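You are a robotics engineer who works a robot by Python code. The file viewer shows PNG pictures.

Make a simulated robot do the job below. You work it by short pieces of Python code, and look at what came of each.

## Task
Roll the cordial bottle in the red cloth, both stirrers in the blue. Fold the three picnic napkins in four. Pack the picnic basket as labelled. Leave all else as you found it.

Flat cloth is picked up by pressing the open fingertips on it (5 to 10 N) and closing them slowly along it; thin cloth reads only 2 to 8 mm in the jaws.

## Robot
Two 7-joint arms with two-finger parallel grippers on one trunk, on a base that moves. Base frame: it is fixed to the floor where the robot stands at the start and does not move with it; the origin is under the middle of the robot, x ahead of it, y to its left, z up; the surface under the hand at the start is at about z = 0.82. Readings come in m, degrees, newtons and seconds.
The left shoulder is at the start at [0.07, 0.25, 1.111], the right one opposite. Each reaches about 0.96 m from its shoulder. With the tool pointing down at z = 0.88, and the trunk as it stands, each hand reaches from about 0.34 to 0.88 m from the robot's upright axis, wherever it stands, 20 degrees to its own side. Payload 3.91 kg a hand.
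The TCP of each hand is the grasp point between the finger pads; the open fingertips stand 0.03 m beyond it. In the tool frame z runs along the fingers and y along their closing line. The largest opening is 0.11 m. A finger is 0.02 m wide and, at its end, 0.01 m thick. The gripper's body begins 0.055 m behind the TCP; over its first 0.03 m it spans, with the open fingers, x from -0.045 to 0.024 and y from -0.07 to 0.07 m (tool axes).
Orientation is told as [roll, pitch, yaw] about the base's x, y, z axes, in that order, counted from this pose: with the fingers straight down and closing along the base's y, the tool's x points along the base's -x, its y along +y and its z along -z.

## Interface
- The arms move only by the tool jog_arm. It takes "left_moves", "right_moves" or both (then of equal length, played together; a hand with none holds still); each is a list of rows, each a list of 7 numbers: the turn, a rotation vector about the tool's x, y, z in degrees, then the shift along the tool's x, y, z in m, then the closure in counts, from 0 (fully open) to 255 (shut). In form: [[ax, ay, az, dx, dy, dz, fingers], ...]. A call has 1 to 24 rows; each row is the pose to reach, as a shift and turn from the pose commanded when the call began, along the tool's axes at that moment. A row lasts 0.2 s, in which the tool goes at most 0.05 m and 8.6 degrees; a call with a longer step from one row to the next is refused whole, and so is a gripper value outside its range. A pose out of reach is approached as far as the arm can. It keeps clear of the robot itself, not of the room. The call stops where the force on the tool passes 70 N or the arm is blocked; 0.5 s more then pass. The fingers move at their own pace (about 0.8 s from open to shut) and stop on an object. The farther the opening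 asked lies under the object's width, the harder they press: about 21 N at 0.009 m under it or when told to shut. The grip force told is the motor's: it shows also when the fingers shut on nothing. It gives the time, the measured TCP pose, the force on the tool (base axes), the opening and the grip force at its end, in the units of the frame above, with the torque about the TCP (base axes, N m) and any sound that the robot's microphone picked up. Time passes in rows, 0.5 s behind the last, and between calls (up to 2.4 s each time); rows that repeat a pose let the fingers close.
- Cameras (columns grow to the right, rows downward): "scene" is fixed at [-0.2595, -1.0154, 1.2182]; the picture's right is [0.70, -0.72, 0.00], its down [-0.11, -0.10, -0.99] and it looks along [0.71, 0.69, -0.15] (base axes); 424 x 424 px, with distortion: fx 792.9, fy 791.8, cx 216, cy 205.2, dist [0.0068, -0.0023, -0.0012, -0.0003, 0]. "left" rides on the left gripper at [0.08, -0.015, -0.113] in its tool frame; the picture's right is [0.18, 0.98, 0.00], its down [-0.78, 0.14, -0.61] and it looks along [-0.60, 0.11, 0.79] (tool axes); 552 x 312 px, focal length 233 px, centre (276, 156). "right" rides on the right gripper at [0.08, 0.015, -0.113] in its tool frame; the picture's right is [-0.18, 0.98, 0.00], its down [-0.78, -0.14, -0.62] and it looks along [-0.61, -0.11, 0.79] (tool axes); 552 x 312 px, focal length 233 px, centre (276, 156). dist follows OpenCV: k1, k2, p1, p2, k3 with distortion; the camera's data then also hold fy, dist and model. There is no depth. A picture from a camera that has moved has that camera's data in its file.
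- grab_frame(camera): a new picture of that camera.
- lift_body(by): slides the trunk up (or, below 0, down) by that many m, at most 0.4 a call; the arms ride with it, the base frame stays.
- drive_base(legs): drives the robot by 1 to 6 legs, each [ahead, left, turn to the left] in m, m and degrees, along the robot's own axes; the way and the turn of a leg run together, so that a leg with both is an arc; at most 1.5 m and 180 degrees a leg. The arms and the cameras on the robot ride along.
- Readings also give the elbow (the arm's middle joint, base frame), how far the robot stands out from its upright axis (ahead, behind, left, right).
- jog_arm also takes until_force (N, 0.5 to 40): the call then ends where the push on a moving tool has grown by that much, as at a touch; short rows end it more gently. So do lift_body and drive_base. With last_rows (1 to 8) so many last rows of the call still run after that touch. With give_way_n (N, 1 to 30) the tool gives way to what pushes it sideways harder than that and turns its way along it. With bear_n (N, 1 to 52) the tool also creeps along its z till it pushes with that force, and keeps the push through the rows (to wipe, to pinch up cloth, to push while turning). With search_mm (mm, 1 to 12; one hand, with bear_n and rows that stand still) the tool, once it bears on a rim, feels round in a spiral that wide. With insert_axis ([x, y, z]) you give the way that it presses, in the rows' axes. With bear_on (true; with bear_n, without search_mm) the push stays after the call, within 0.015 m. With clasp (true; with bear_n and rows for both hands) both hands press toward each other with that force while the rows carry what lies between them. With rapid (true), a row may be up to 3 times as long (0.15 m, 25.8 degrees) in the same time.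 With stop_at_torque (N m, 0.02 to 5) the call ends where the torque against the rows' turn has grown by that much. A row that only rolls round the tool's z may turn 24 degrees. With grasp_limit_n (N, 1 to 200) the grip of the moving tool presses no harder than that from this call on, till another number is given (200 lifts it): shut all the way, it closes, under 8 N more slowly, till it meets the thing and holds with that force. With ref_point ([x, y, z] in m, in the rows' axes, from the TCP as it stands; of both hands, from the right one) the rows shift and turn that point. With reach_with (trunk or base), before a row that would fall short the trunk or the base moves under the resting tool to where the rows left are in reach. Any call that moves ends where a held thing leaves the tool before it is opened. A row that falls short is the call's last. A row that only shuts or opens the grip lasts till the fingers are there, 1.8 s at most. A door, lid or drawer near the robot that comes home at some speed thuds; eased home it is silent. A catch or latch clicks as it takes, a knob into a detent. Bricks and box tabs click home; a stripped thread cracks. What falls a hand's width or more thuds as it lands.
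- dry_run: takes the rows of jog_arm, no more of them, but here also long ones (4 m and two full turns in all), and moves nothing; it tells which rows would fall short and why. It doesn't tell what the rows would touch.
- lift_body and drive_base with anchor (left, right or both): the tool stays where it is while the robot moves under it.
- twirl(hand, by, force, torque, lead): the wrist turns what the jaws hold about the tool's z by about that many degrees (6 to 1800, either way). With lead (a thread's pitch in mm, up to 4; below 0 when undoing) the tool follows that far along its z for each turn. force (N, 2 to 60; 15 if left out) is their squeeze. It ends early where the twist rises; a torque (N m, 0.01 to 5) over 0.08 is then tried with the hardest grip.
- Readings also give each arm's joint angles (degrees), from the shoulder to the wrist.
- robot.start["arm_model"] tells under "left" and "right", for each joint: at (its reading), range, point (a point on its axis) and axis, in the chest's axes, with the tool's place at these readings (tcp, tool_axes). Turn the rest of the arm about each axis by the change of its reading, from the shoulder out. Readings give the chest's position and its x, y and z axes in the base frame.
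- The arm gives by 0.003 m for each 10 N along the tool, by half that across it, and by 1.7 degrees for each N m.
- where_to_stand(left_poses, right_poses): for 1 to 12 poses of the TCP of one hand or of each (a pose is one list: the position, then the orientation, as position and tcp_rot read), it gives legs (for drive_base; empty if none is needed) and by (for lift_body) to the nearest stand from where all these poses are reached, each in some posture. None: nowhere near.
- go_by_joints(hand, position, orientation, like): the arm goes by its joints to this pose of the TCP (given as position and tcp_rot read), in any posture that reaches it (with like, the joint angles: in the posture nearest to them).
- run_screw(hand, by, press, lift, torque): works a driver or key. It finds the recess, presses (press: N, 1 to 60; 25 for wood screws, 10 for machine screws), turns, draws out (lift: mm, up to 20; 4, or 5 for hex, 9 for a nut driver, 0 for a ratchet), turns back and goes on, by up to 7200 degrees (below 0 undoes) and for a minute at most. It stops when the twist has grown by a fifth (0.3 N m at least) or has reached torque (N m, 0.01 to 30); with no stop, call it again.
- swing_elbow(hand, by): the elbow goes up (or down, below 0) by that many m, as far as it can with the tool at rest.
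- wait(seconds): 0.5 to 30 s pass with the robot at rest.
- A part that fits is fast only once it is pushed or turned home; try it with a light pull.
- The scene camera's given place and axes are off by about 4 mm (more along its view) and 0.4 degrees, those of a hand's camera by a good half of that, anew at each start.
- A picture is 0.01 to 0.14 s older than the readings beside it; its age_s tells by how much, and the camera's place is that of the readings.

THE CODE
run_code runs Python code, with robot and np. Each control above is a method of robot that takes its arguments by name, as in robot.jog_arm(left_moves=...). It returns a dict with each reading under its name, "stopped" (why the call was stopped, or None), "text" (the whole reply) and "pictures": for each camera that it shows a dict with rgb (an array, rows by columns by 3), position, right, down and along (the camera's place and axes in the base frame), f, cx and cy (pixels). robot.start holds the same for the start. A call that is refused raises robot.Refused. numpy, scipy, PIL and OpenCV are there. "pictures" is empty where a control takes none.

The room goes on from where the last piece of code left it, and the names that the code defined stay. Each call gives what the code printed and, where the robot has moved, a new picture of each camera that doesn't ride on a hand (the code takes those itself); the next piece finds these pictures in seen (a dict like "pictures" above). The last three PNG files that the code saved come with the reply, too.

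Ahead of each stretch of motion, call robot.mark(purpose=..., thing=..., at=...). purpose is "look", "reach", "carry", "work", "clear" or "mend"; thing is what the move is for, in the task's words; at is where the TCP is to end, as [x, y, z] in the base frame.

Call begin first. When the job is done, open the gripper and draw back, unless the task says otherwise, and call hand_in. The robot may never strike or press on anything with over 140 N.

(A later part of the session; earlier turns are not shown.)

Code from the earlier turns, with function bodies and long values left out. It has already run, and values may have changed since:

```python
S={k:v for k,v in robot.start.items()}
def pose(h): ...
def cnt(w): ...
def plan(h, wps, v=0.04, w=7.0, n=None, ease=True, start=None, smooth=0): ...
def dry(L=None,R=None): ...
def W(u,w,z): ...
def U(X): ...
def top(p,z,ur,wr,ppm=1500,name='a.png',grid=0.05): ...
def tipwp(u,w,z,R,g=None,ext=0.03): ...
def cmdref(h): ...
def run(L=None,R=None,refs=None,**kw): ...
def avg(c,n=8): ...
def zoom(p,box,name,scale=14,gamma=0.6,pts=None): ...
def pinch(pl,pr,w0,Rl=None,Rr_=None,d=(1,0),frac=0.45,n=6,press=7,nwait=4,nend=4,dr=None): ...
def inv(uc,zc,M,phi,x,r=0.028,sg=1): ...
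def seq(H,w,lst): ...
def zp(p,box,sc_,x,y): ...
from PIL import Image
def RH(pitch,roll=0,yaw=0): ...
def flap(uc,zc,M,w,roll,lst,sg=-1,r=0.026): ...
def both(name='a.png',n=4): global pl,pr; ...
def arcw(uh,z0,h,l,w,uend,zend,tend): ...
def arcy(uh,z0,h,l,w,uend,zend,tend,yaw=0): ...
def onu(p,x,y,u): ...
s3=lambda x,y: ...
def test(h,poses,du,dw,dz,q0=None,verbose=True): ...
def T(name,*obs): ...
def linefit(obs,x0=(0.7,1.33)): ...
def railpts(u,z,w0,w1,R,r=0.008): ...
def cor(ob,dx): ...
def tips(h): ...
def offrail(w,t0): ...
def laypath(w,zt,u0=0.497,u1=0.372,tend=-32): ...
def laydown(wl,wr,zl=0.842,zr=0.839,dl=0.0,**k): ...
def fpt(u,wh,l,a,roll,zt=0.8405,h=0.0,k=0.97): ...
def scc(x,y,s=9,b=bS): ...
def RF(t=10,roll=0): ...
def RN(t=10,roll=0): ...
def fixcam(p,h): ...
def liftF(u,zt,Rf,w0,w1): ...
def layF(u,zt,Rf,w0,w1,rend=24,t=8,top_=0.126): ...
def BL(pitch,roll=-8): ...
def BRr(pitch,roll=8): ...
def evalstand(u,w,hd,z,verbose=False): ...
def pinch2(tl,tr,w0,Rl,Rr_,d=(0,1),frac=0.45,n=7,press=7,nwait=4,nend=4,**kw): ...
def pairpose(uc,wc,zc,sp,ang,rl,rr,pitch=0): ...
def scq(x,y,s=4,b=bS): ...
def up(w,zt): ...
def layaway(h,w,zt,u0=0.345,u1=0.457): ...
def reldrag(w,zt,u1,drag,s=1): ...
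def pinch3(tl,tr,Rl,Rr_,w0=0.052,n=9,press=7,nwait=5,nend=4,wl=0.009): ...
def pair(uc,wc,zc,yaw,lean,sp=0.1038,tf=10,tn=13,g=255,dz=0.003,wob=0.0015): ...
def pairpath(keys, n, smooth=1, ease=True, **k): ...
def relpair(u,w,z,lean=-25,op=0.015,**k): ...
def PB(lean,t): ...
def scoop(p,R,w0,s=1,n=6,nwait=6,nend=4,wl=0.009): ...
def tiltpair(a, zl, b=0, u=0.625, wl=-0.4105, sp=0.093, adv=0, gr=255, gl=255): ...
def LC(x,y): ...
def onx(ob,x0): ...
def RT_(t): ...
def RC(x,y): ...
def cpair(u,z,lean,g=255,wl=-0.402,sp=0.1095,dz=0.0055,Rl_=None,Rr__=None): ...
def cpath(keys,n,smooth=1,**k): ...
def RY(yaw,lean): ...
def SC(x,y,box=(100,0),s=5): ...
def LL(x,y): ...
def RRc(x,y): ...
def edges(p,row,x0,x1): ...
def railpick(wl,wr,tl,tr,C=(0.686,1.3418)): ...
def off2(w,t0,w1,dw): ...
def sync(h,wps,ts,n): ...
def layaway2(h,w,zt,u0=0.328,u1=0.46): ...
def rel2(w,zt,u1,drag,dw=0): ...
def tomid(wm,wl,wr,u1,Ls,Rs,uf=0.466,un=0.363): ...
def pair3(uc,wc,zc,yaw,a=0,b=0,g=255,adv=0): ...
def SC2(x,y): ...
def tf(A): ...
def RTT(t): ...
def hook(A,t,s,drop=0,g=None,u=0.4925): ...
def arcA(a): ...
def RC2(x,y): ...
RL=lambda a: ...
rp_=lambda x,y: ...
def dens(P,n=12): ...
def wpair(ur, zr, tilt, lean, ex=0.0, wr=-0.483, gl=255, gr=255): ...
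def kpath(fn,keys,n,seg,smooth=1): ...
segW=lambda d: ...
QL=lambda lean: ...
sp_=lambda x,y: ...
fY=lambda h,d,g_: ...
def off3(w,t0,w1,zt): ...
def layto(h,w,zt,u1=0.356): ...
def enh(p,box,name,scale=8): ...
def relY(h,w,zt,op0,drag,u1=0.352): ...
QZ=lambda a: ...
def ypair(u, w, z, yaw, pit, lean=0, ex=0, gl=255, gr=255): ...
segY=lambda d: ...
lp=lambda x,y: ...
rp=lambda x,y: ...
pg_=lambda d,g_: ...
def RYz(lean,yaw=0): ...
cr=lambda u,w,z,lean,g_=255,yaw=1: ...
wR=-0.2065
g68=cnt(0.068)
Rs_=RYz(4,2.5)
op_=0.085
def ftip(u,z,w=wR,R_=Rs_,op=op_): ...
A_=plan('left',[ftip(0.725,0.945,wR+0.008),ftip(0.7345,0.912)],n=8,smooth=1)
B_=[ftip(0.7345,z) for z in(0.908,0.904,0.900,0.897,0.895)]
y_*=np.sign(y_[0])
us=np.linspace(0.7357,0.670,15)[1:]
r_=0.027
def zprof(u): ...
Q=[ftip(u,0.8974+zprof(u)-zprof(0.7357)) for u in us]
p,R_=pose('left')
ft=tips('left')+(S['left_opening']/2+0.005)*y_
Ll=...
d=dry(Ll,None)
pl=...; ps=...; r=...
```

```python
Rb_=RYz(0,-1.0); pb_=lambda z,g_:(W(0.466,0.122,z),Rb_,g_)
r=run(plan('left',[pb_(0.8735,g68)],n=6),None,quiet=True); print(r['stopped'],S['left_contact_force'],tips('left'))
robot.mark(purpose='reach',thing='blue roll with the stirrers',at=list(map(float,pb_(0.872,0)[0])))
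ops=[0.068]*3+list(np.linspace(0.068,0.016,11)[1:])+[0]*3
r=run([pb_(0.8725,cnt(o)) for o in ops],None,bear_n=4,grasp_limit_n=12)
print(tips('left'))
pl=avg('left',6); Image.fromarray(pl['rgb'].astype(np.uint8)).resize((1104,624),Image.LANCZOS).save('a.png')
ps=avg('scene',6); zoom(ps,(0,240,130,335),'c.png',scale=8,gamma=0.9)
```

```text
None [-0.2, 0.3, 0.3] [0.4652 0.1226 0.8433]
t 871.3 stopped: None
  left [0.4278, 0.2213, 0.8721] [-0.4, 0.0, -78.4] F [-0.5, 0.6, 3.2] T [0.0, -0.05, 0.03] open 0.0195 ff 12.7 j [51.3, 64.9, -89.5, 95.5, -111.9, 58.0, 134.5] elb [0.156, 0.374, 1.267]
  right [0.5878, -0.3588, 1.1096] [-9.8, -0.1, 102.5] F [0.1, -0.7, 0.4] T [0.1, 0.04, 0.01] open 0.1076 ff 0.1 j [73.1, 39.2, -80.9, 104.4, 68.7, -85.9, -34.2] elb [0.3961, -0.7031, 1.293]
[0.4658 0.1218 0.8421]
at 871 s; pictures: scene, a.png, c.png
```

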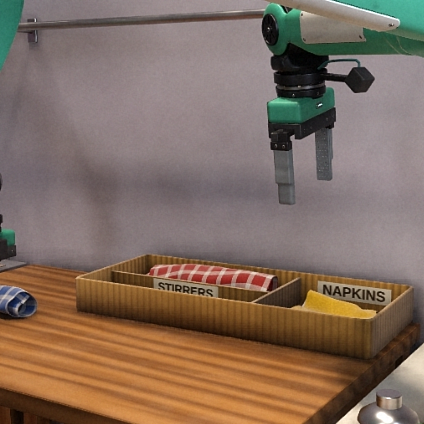

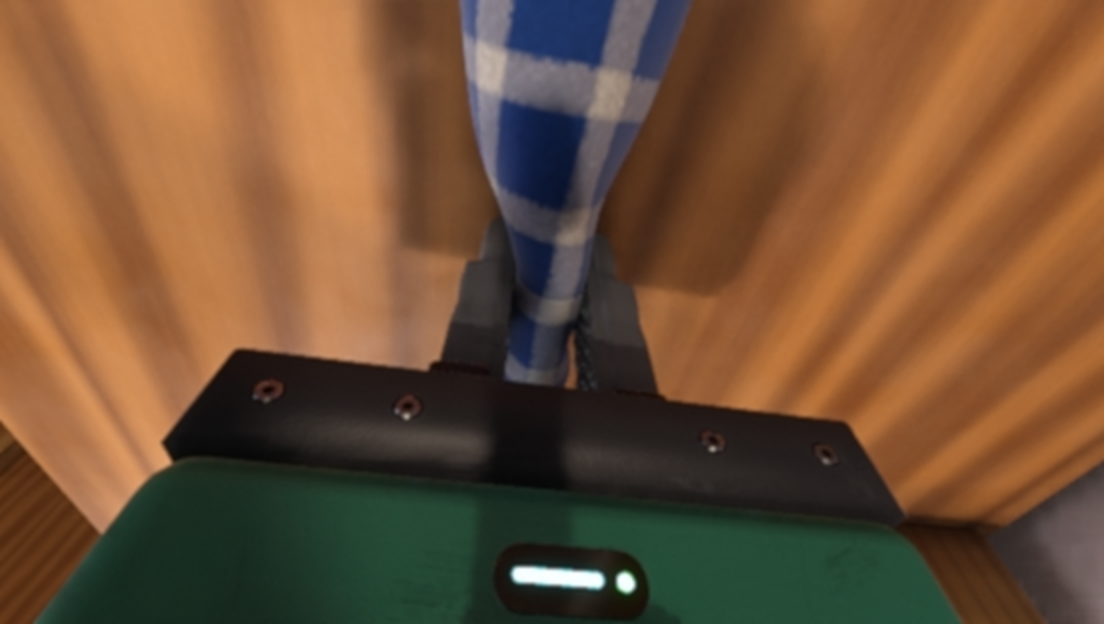

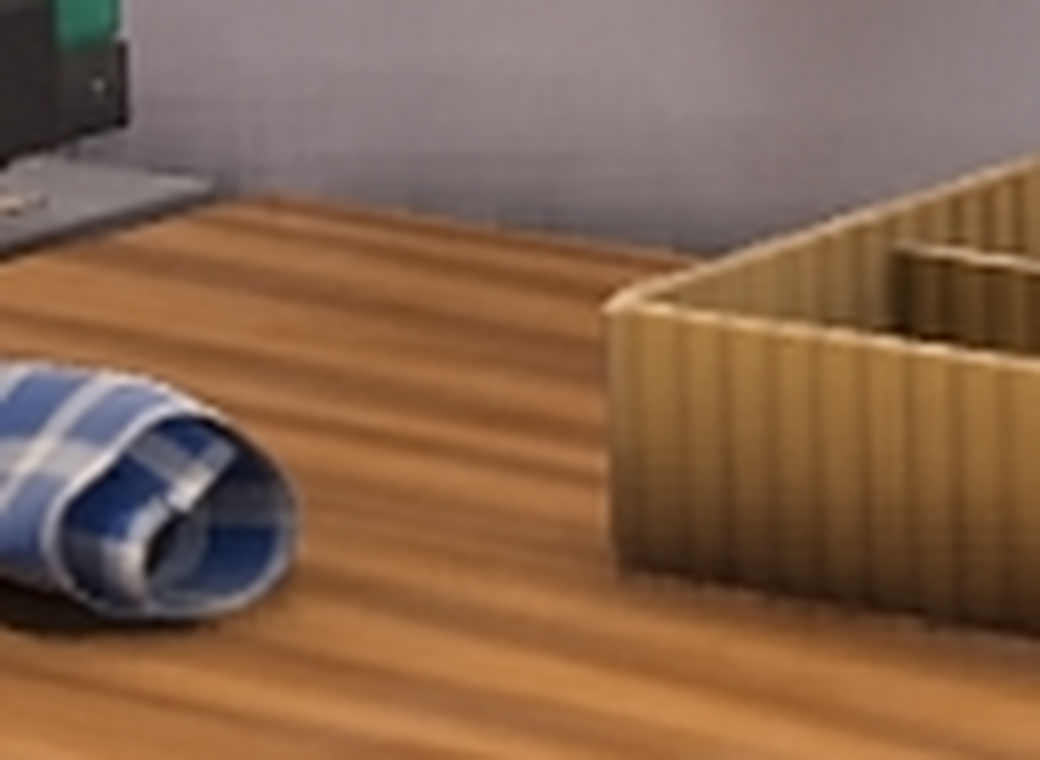

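```python
tb=lambda u,w,z,lean,yaw=-1.0,g_=255: tipwp(u,w,z,RYz(lean,yaw),g_)
Ll=plan('left',[tb(0.466,0.122,0.856,-2),tb(0.468,0.118,0.895,-14),tb(0.475,0.06,0.925,-18,0),tb(0.49,-0.06,0.95,-18,1.5)],n=20,smooth=2)
d=dry(Ll,None)
if 'every row is in reach' in d['text']:
    robot.mark(purpose='carry',thing='blue roll to the STIRRERS compartment',at=list(map(float,tb(0.585,-0.2,0.856,-10)[0])))
    r=run(Ll,None)
    both('a.png',6); ps=avg('scene',6); zoom(ps,(0,200,170,340),'c.png',scale=7,gamma=0.8)
```

```text
every row is in reach
t 876.3 stopped: None
  left [0.4815, 0.047, 0.9776] [18.2, 0.2, -75.8] F [-0.3, 0.0, 0.2] T [0.0, 0.0, 0.01] open 0.0195 ff 11.9 j [55.2, 53.4, -84.3, 115.4, -136.9, 74.5, 168.0] elb [0.222, 0.3338, 1.241]
  right [0.5877, -0.3591, 1.1099] [-9.8, -0.1, 102.5] F [0.0, -0.7, 0.2] T [0.1, 0.02, 0.01] open 0.1076 ff 0.0 j [73.1, 39.2, -80.9, 104.5, 68.7, -85.9, -34.1] elb [0.396, -0.7031, 1.2942]
at 876 s; pictures: scene, a.png, c.png
```

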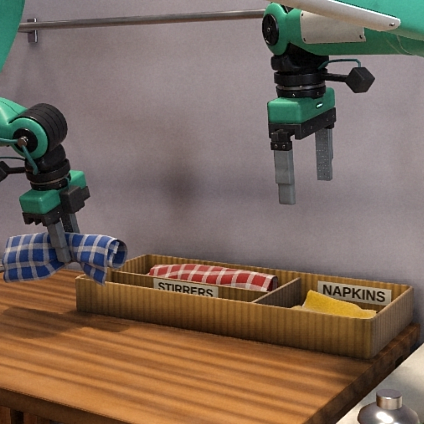

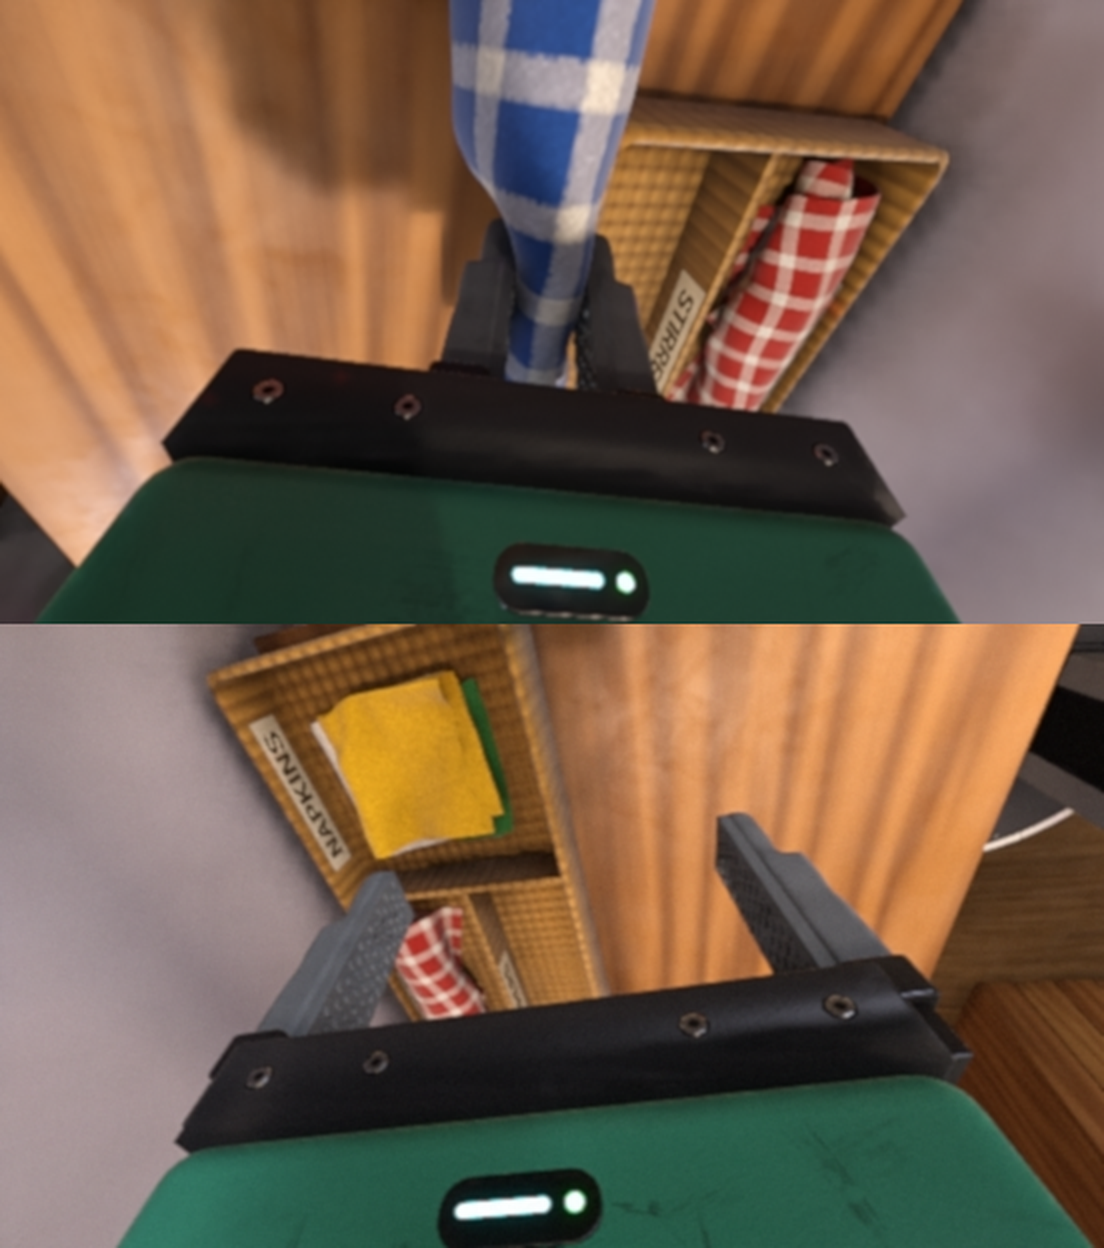

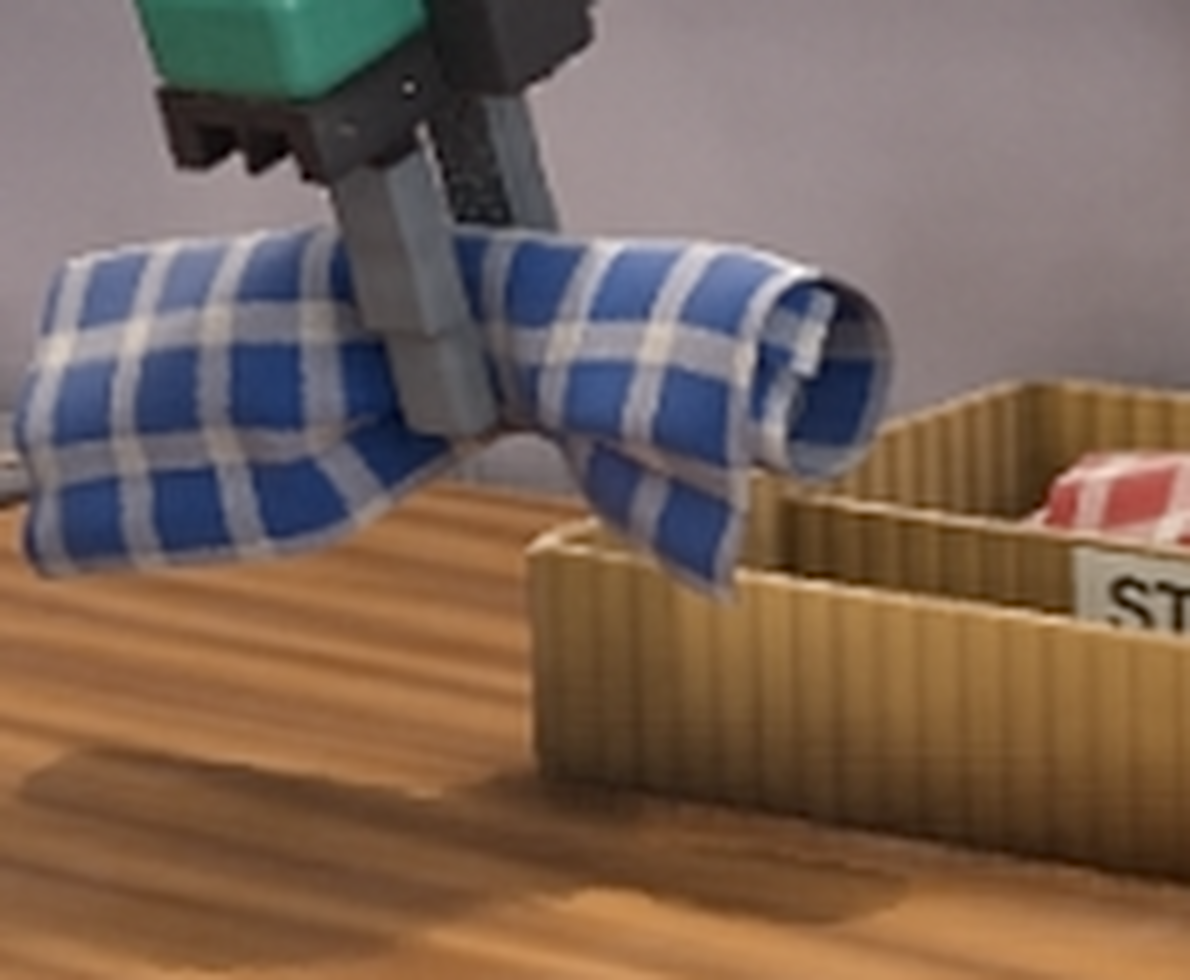

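```python
wB=-0.195
A_=plan('left',[tb(0.53,-0.14,0.962,-18,2.5),tb(0.595,wB,0.955,-20,3.1),tb(0.612,wB,0.925,-22,3.1),tb(0.613,wB,0.897,-22,3.1)],n=14,smooth=1)
d=dry(A_,None)
if 'every row is in reach' in d['text']:
    r=run(A_,None)
    both('a.png',6); ps=avg('scene',6); zoom(ps,(80,200,300,340),'c.png',scale=5,gamma=0.8)
```

```text
every row is in reach
t 879.6 stopped: None
  left [0.6297, -0.059, 0.9252] [22.1, -0.1, -74.4] F [-0.8, 0.2, -0.4] T [-0.03, -0.07, -0.01] open 0.0195 ff 11.8 j [58.2, 27.9, -85.3, 84.1, -139.3, 70.3, 165.9] elb [0.331, 0.2021, 1.1948]
  right [0.5876, -0.3599, 1.1097] [-9.8, -0.1, 102.5] F [0.2, -0.5, 0.2] T [0.07, 0.05, 0.01] open 0.1076 ff 0.0 j [73.0, 39.3, -80.9, 104.7, 68.6, -85.9, -34.0] elb [0.3961, -0.704, 1.294]
at 880 s; pictures: scene, a.png, c.png
```

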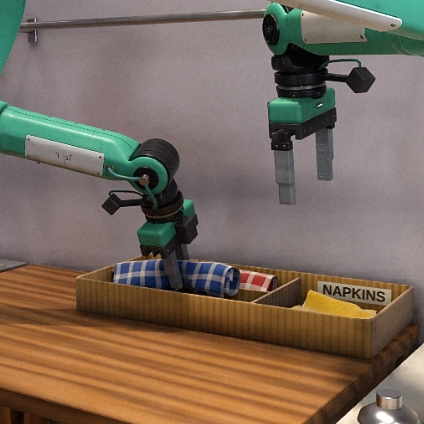

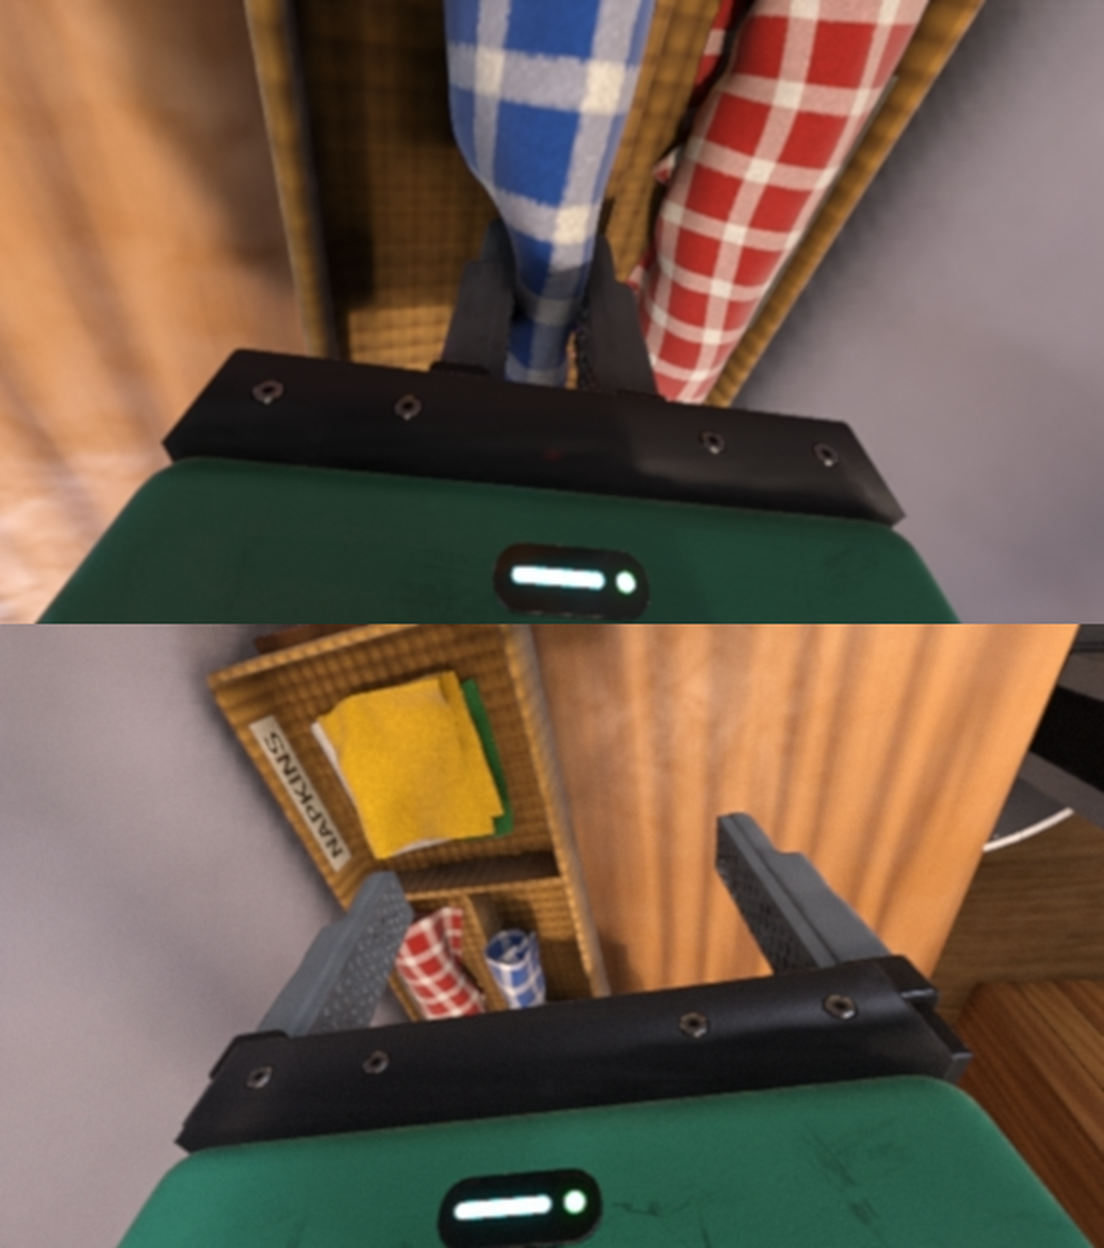

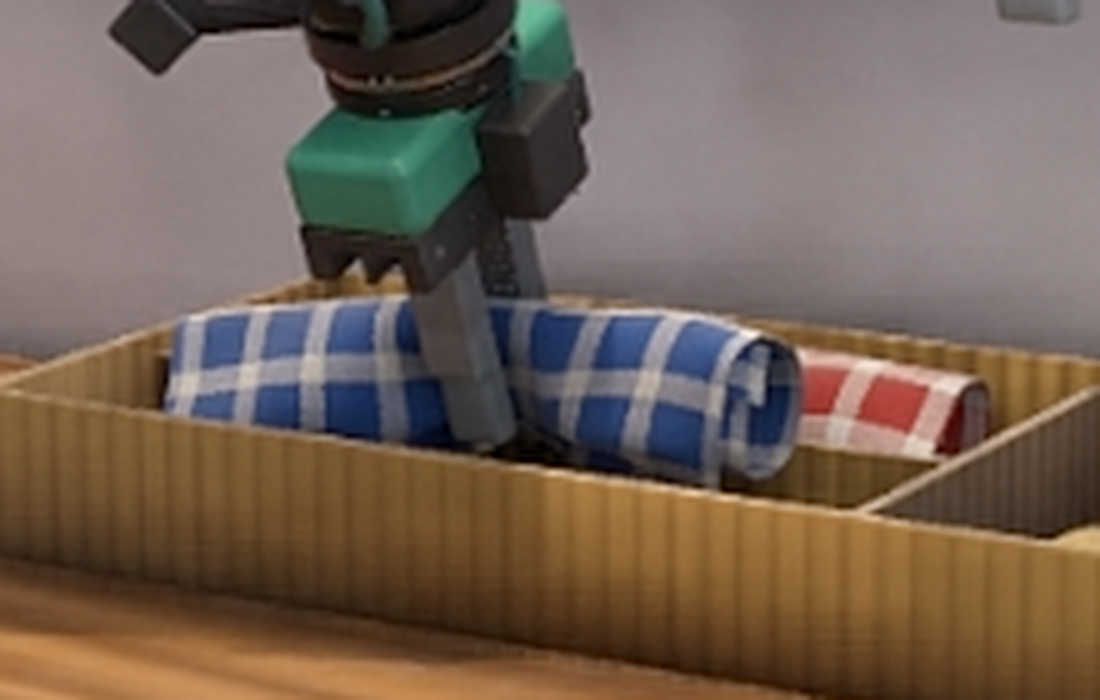

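```python
A_=plan('left',[tb(0.608,wB,0.884,-22,3.1),tb(0.597,wB,0.874,-21,3.1),tb(0.585,wB,0.865,-15,3.1),tb(0.581,wB,0.859,-8,3.1),tb(0.584,wB,0.854,-4,3.1)],n=14,smooth=1)
B_=[tb(0.584+0.003*i/5,wB,0.854,-4+0.2*i,3.1,cnt(o)) for i,o in enumerate([0.024,0.029,0.034,0.039,0.044,0.049])]
d=dry(A_+B_,None)
if 'every row is in reach' in d['text']:
    r=run(A_+B_,None)
    both('a.png',6); ps=avg('scene',6); zoom(ps,(80,200,300,340),'c.png',scale=5,gamma=0.8)
```

```text
every row is in reach
t 883.8 stopped: None
  left [0.614, -0.0616, 0.8844] [2.9, 0.2, -74.2] F [-0.1, 0.2, 0.3] T [-0.02, -0.02, 0.0] open 0.0485 ff 0.0 j [56.5, 23.7, -81.8, 71.5, -120.6, 73.8, 151.8] elb [0.3371, 0.175, 1.1811]
  right [0.5875, -0.3599, 1.1096] [-9.8, -0.1, 102.5] F [0.3, -0.6, 0.3] T [0.09, 0.06, 0.01] open 0.1076 ff 0.0 j [73.0, 39.3, -80.9, 104.7, 68.6, -85.9, -34.0] elb [0.3961, -0.704, 1.294]
at 884 s; pictures: scene, a.png, c.png
```

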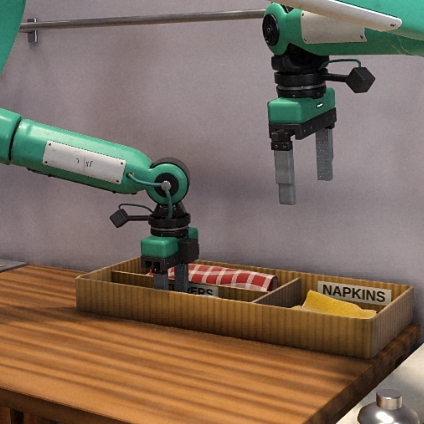

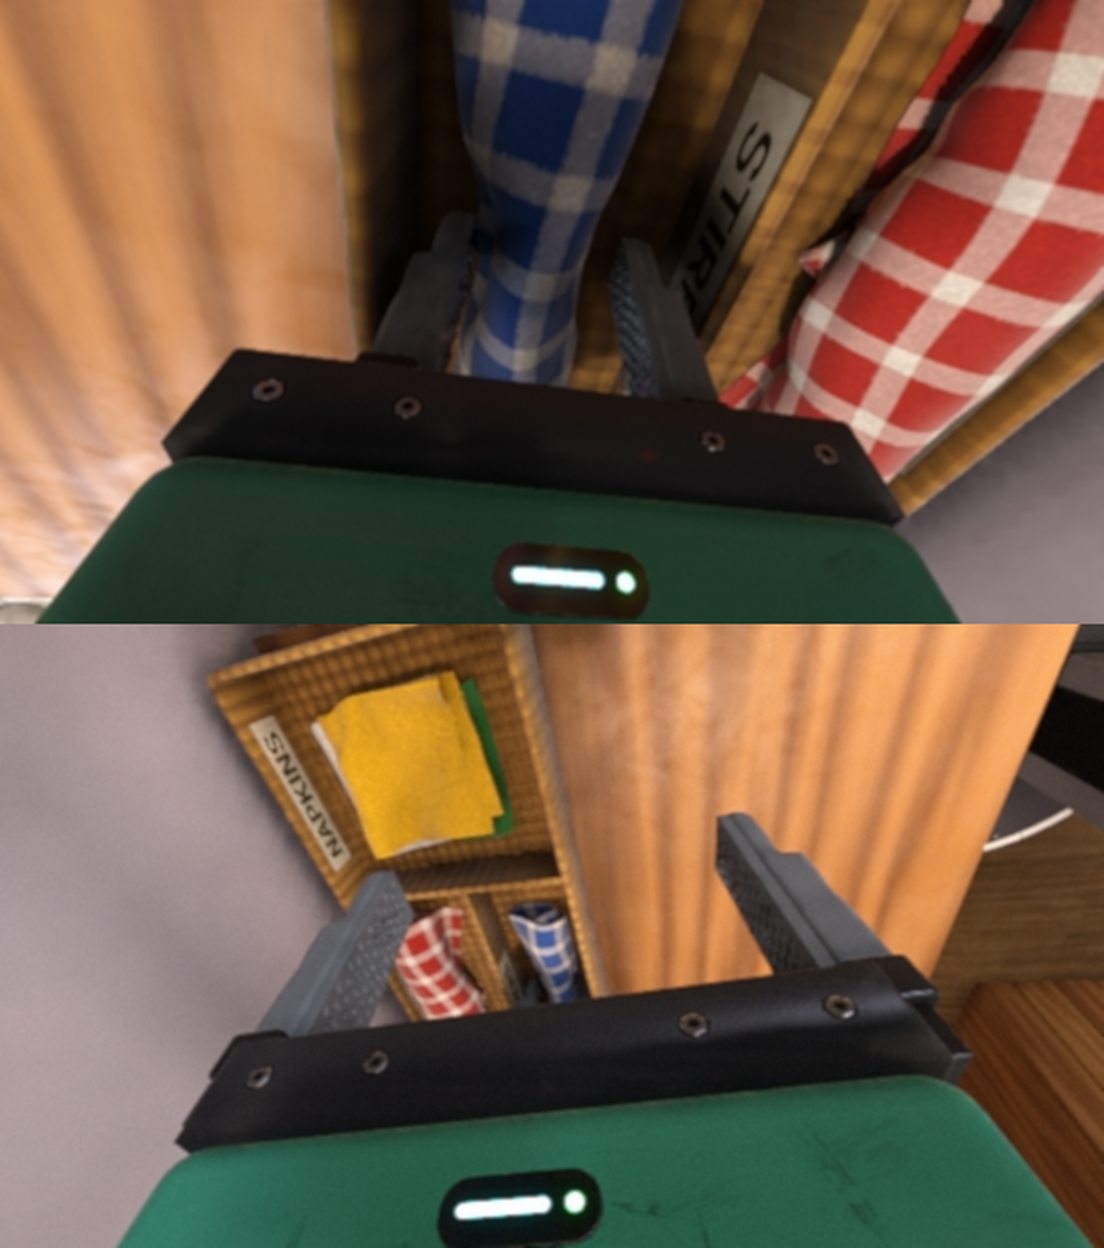

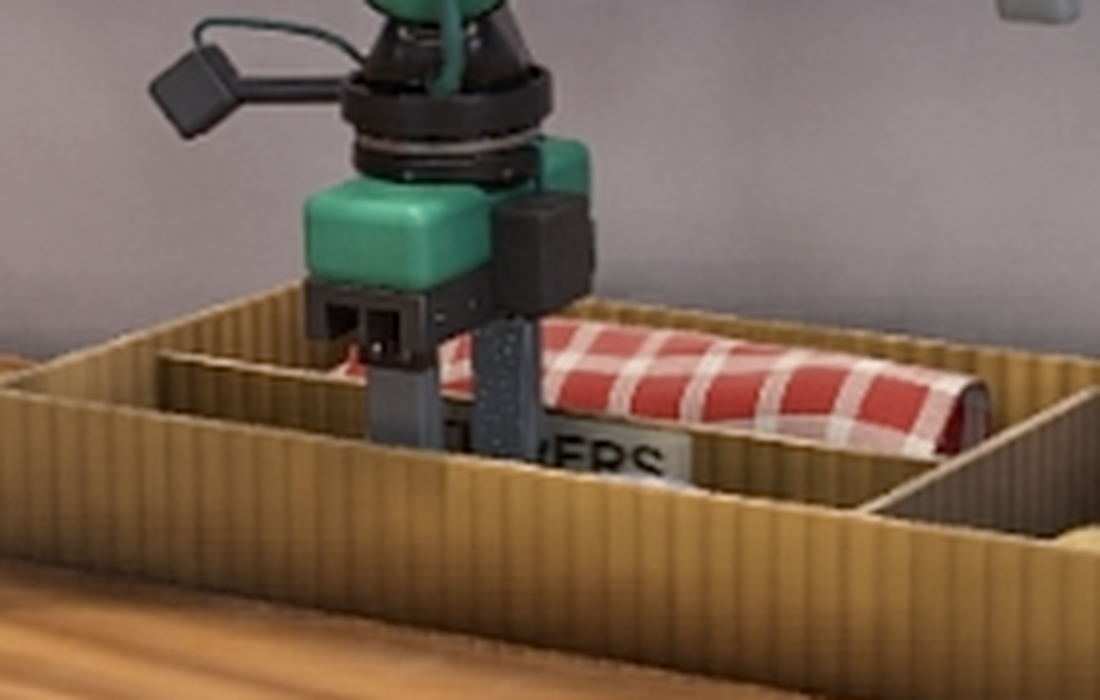

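```python
g49=cnt(0.049)
A_=[tb(0.5852,wB,0.855,-2,3.1,g49),tb(0.5845,wB,0.859,-1,3.1,g49)]
B_=plan('left',[tb(0.5845,wB,0.885,-1,3.1,g49),tb(0.583,wB,0.925,-1,3.1,g49),tb(0.555,wB+0.015,1.0,-4,2,cnt(0.08)),tb(0.50,-0.14,1.10,-8,0,0)],n=16,start=A_[-1],smooth=1)
d=dry(A_+B_,None)
if 'every row is in reach' in d['text']:
    robot.mark(purpose='clear',thing='blue roll and picnic basket',at=list(map(float,B_[-1][0])))
    r=run(A_+B_,None,grasp_limit_n=200)
    both('a.png',10); ps=avg('scene',6)
    top(fixcam(pl,'left'),0.865,(0.50,0.79),(-0.40,0.0),2600,'b.png',0.05)
    Image.fromarray(ps['rgb'].astype(np.uint8)).resize((1060,1060),Image.LANCZOS).save('c.png')
```

```text
every row is in reach
t 888.0 stopped: None
  left [0.5139, -0.0259, 1.1295] [7.9, -0.3, -77.3] F [0.0, 0.1, 0.2] T [-0.01, 0.02, -0.01] open 0.1089 ff 0.0 j [69.6, 43.3, -75.0, 113.8, -111.0, 94.2, 165.7] elb [0.302, 0.29, 1.2832]
  right [0.5876, -0.3595, 1.1096] [-9.8, -0.1, 102.5] F [0.4, -0.5, 0.3] T [0.07, 0.07, 0.01] open 0.1076 ff 0.0 j [73.1, 39.2, -80.8, 104.6, 68.7, -85.9, -34.1] elb [0.396, -0.7031, 1.2931]
at 888 s; pictures: scene, a.png, b.png, c.png
```

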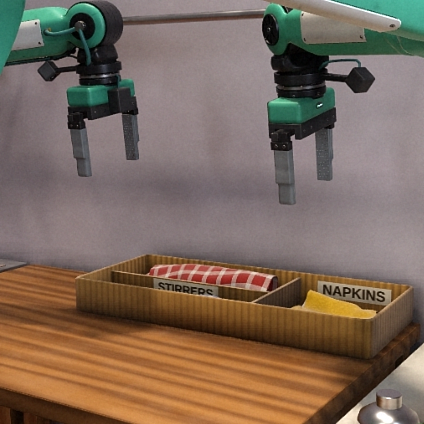

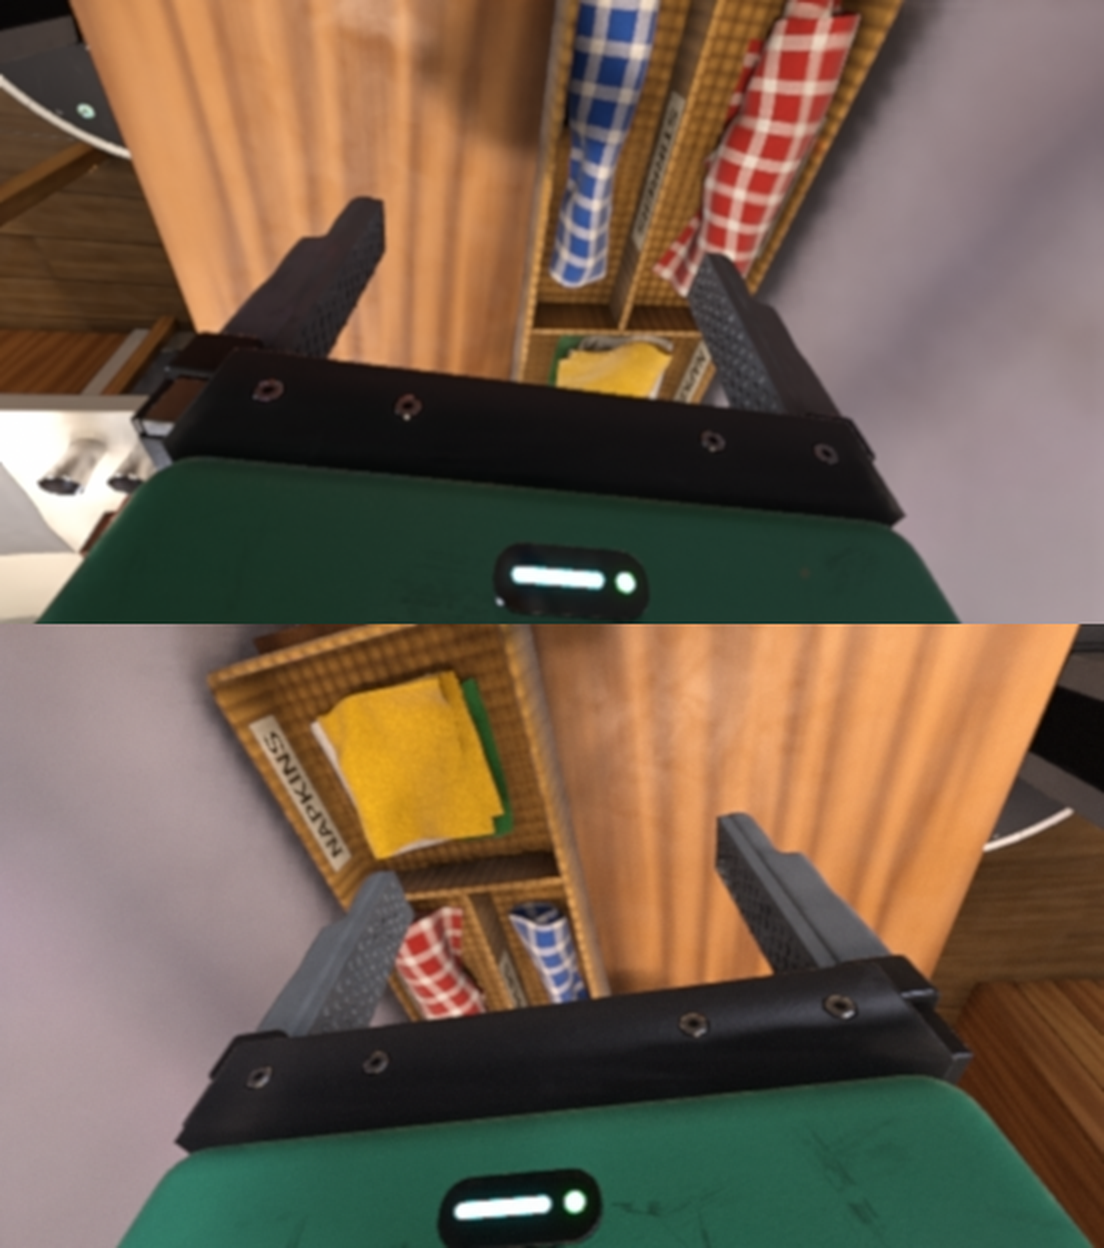

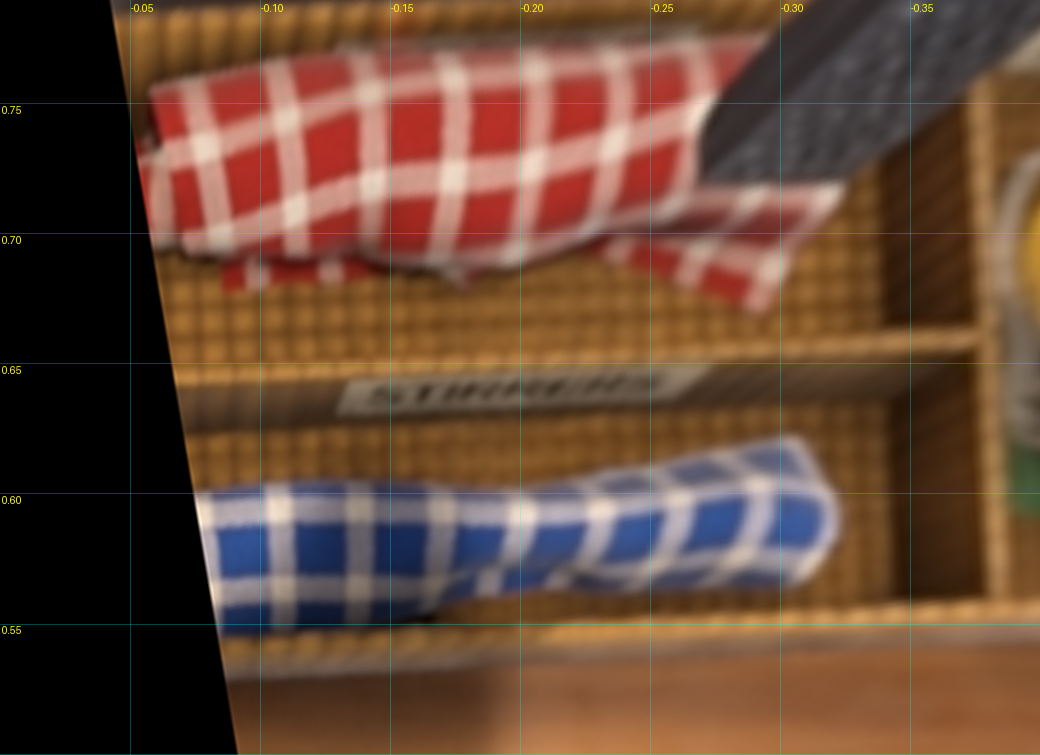

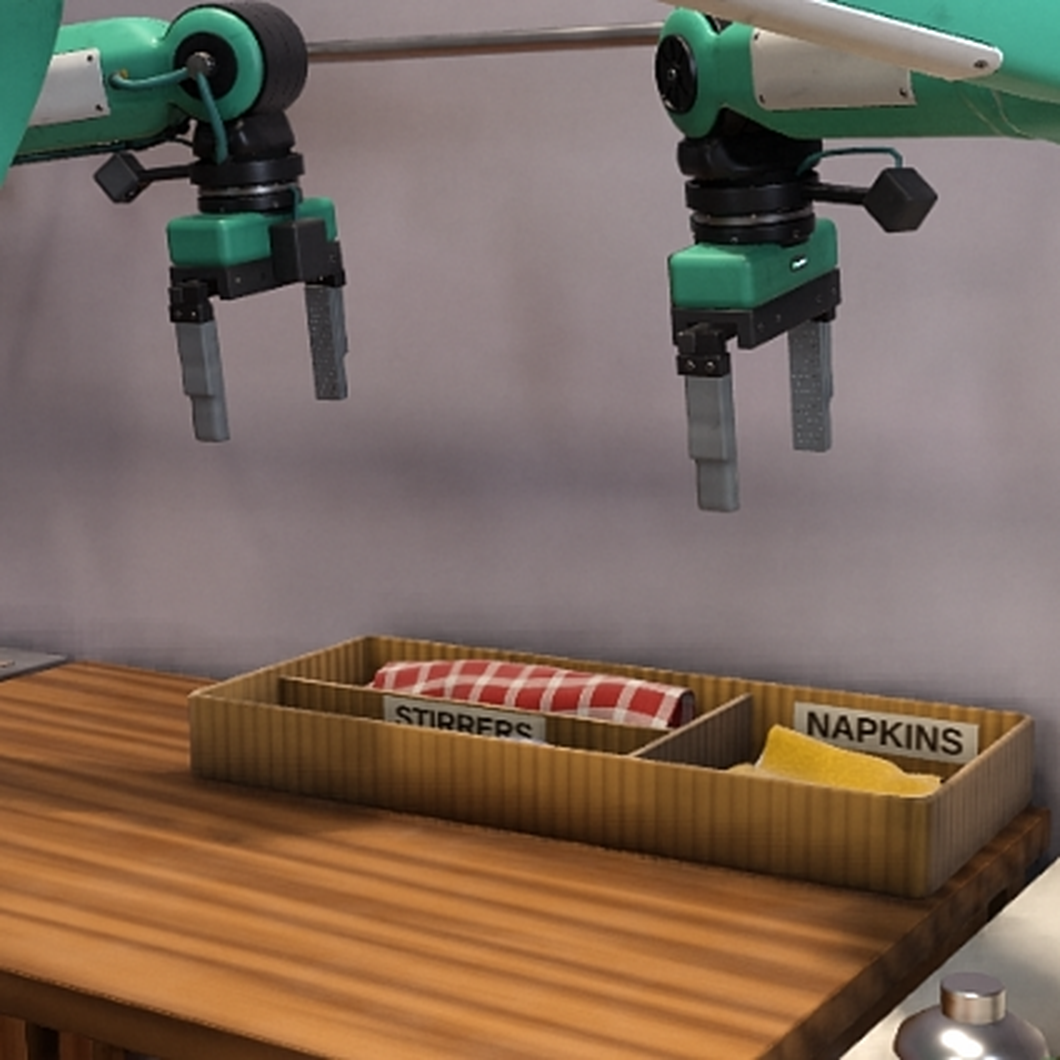

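```python
s0=np.asarray(robot.start['pictures']['scene']['rgb']).astype(np.uint8); ps=avg('scene',8)
Image.fromarray(np.hstack([s0,ps['rgb'].astype(np.uint8)])).resize((1696,848),Image.LANCZOS).save('a.png')
pr=avg('right',20); pl=avg('left',20)
zoom(pr,(140,10,320,200),'b.png',scale=6,gamma=0.7)
zoom(pl,(255,0,455,205),'c.png',scale=5,gamma=0.7)
```

```text
at 888 s; pictures: a.png, b.png, c.png
```

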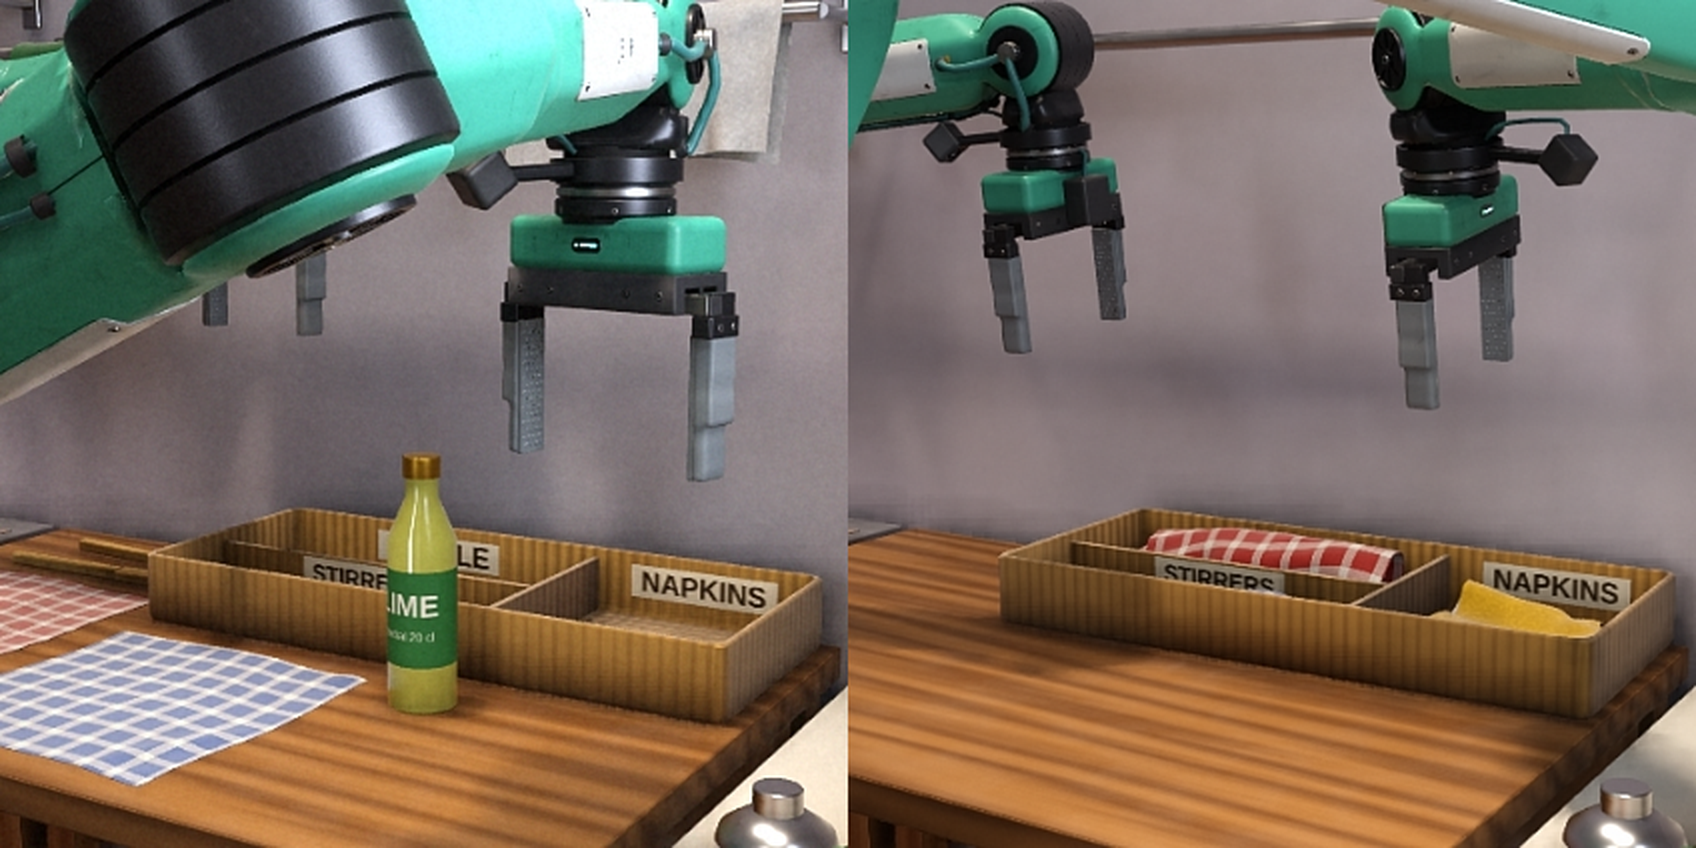

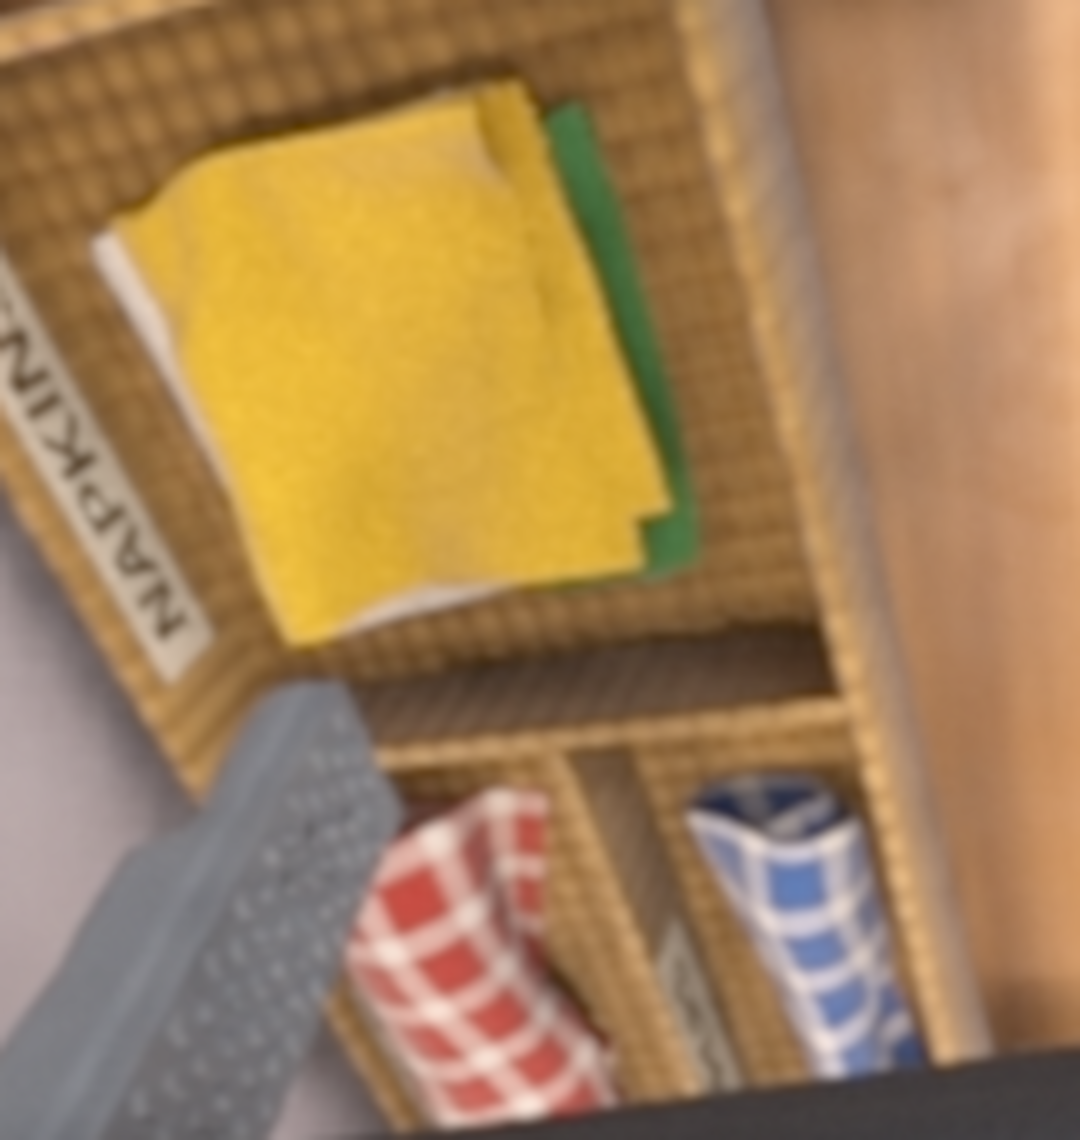

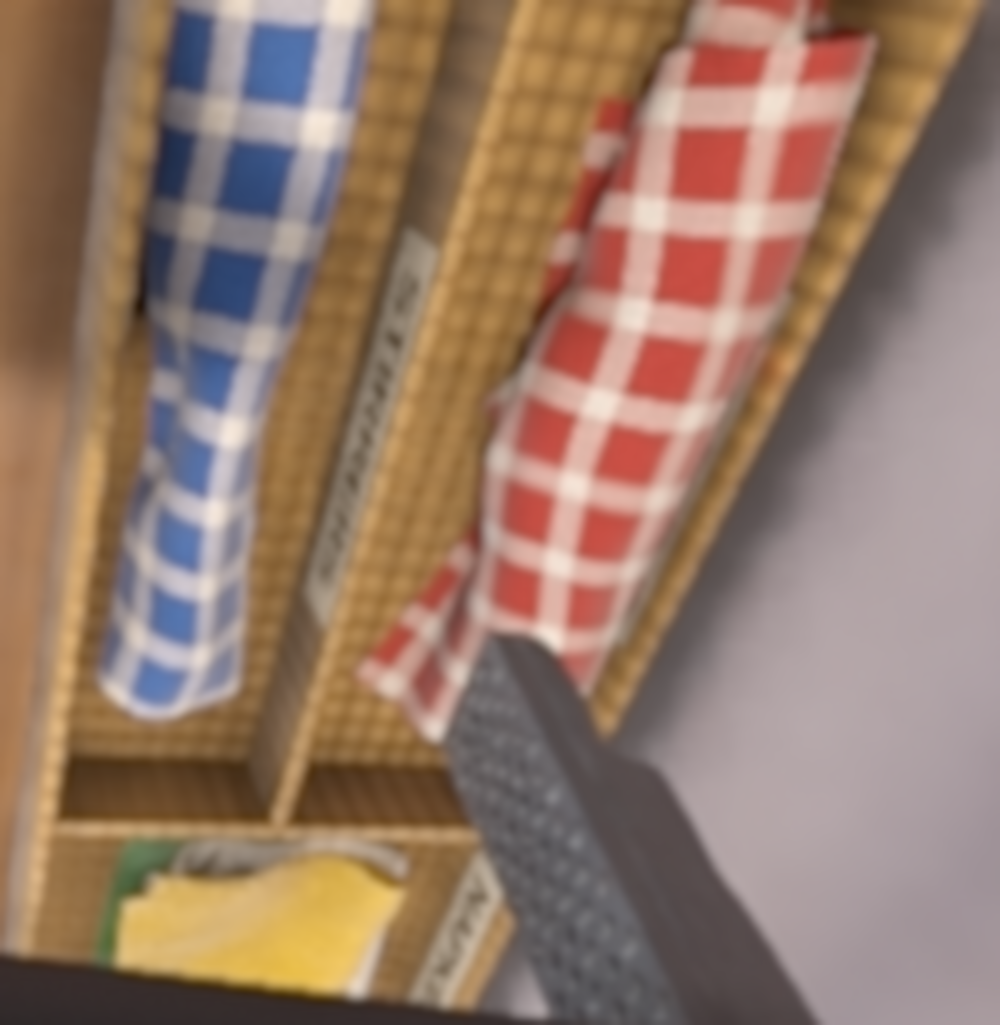

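Request:
hand_in()

```text
Handed in.
```

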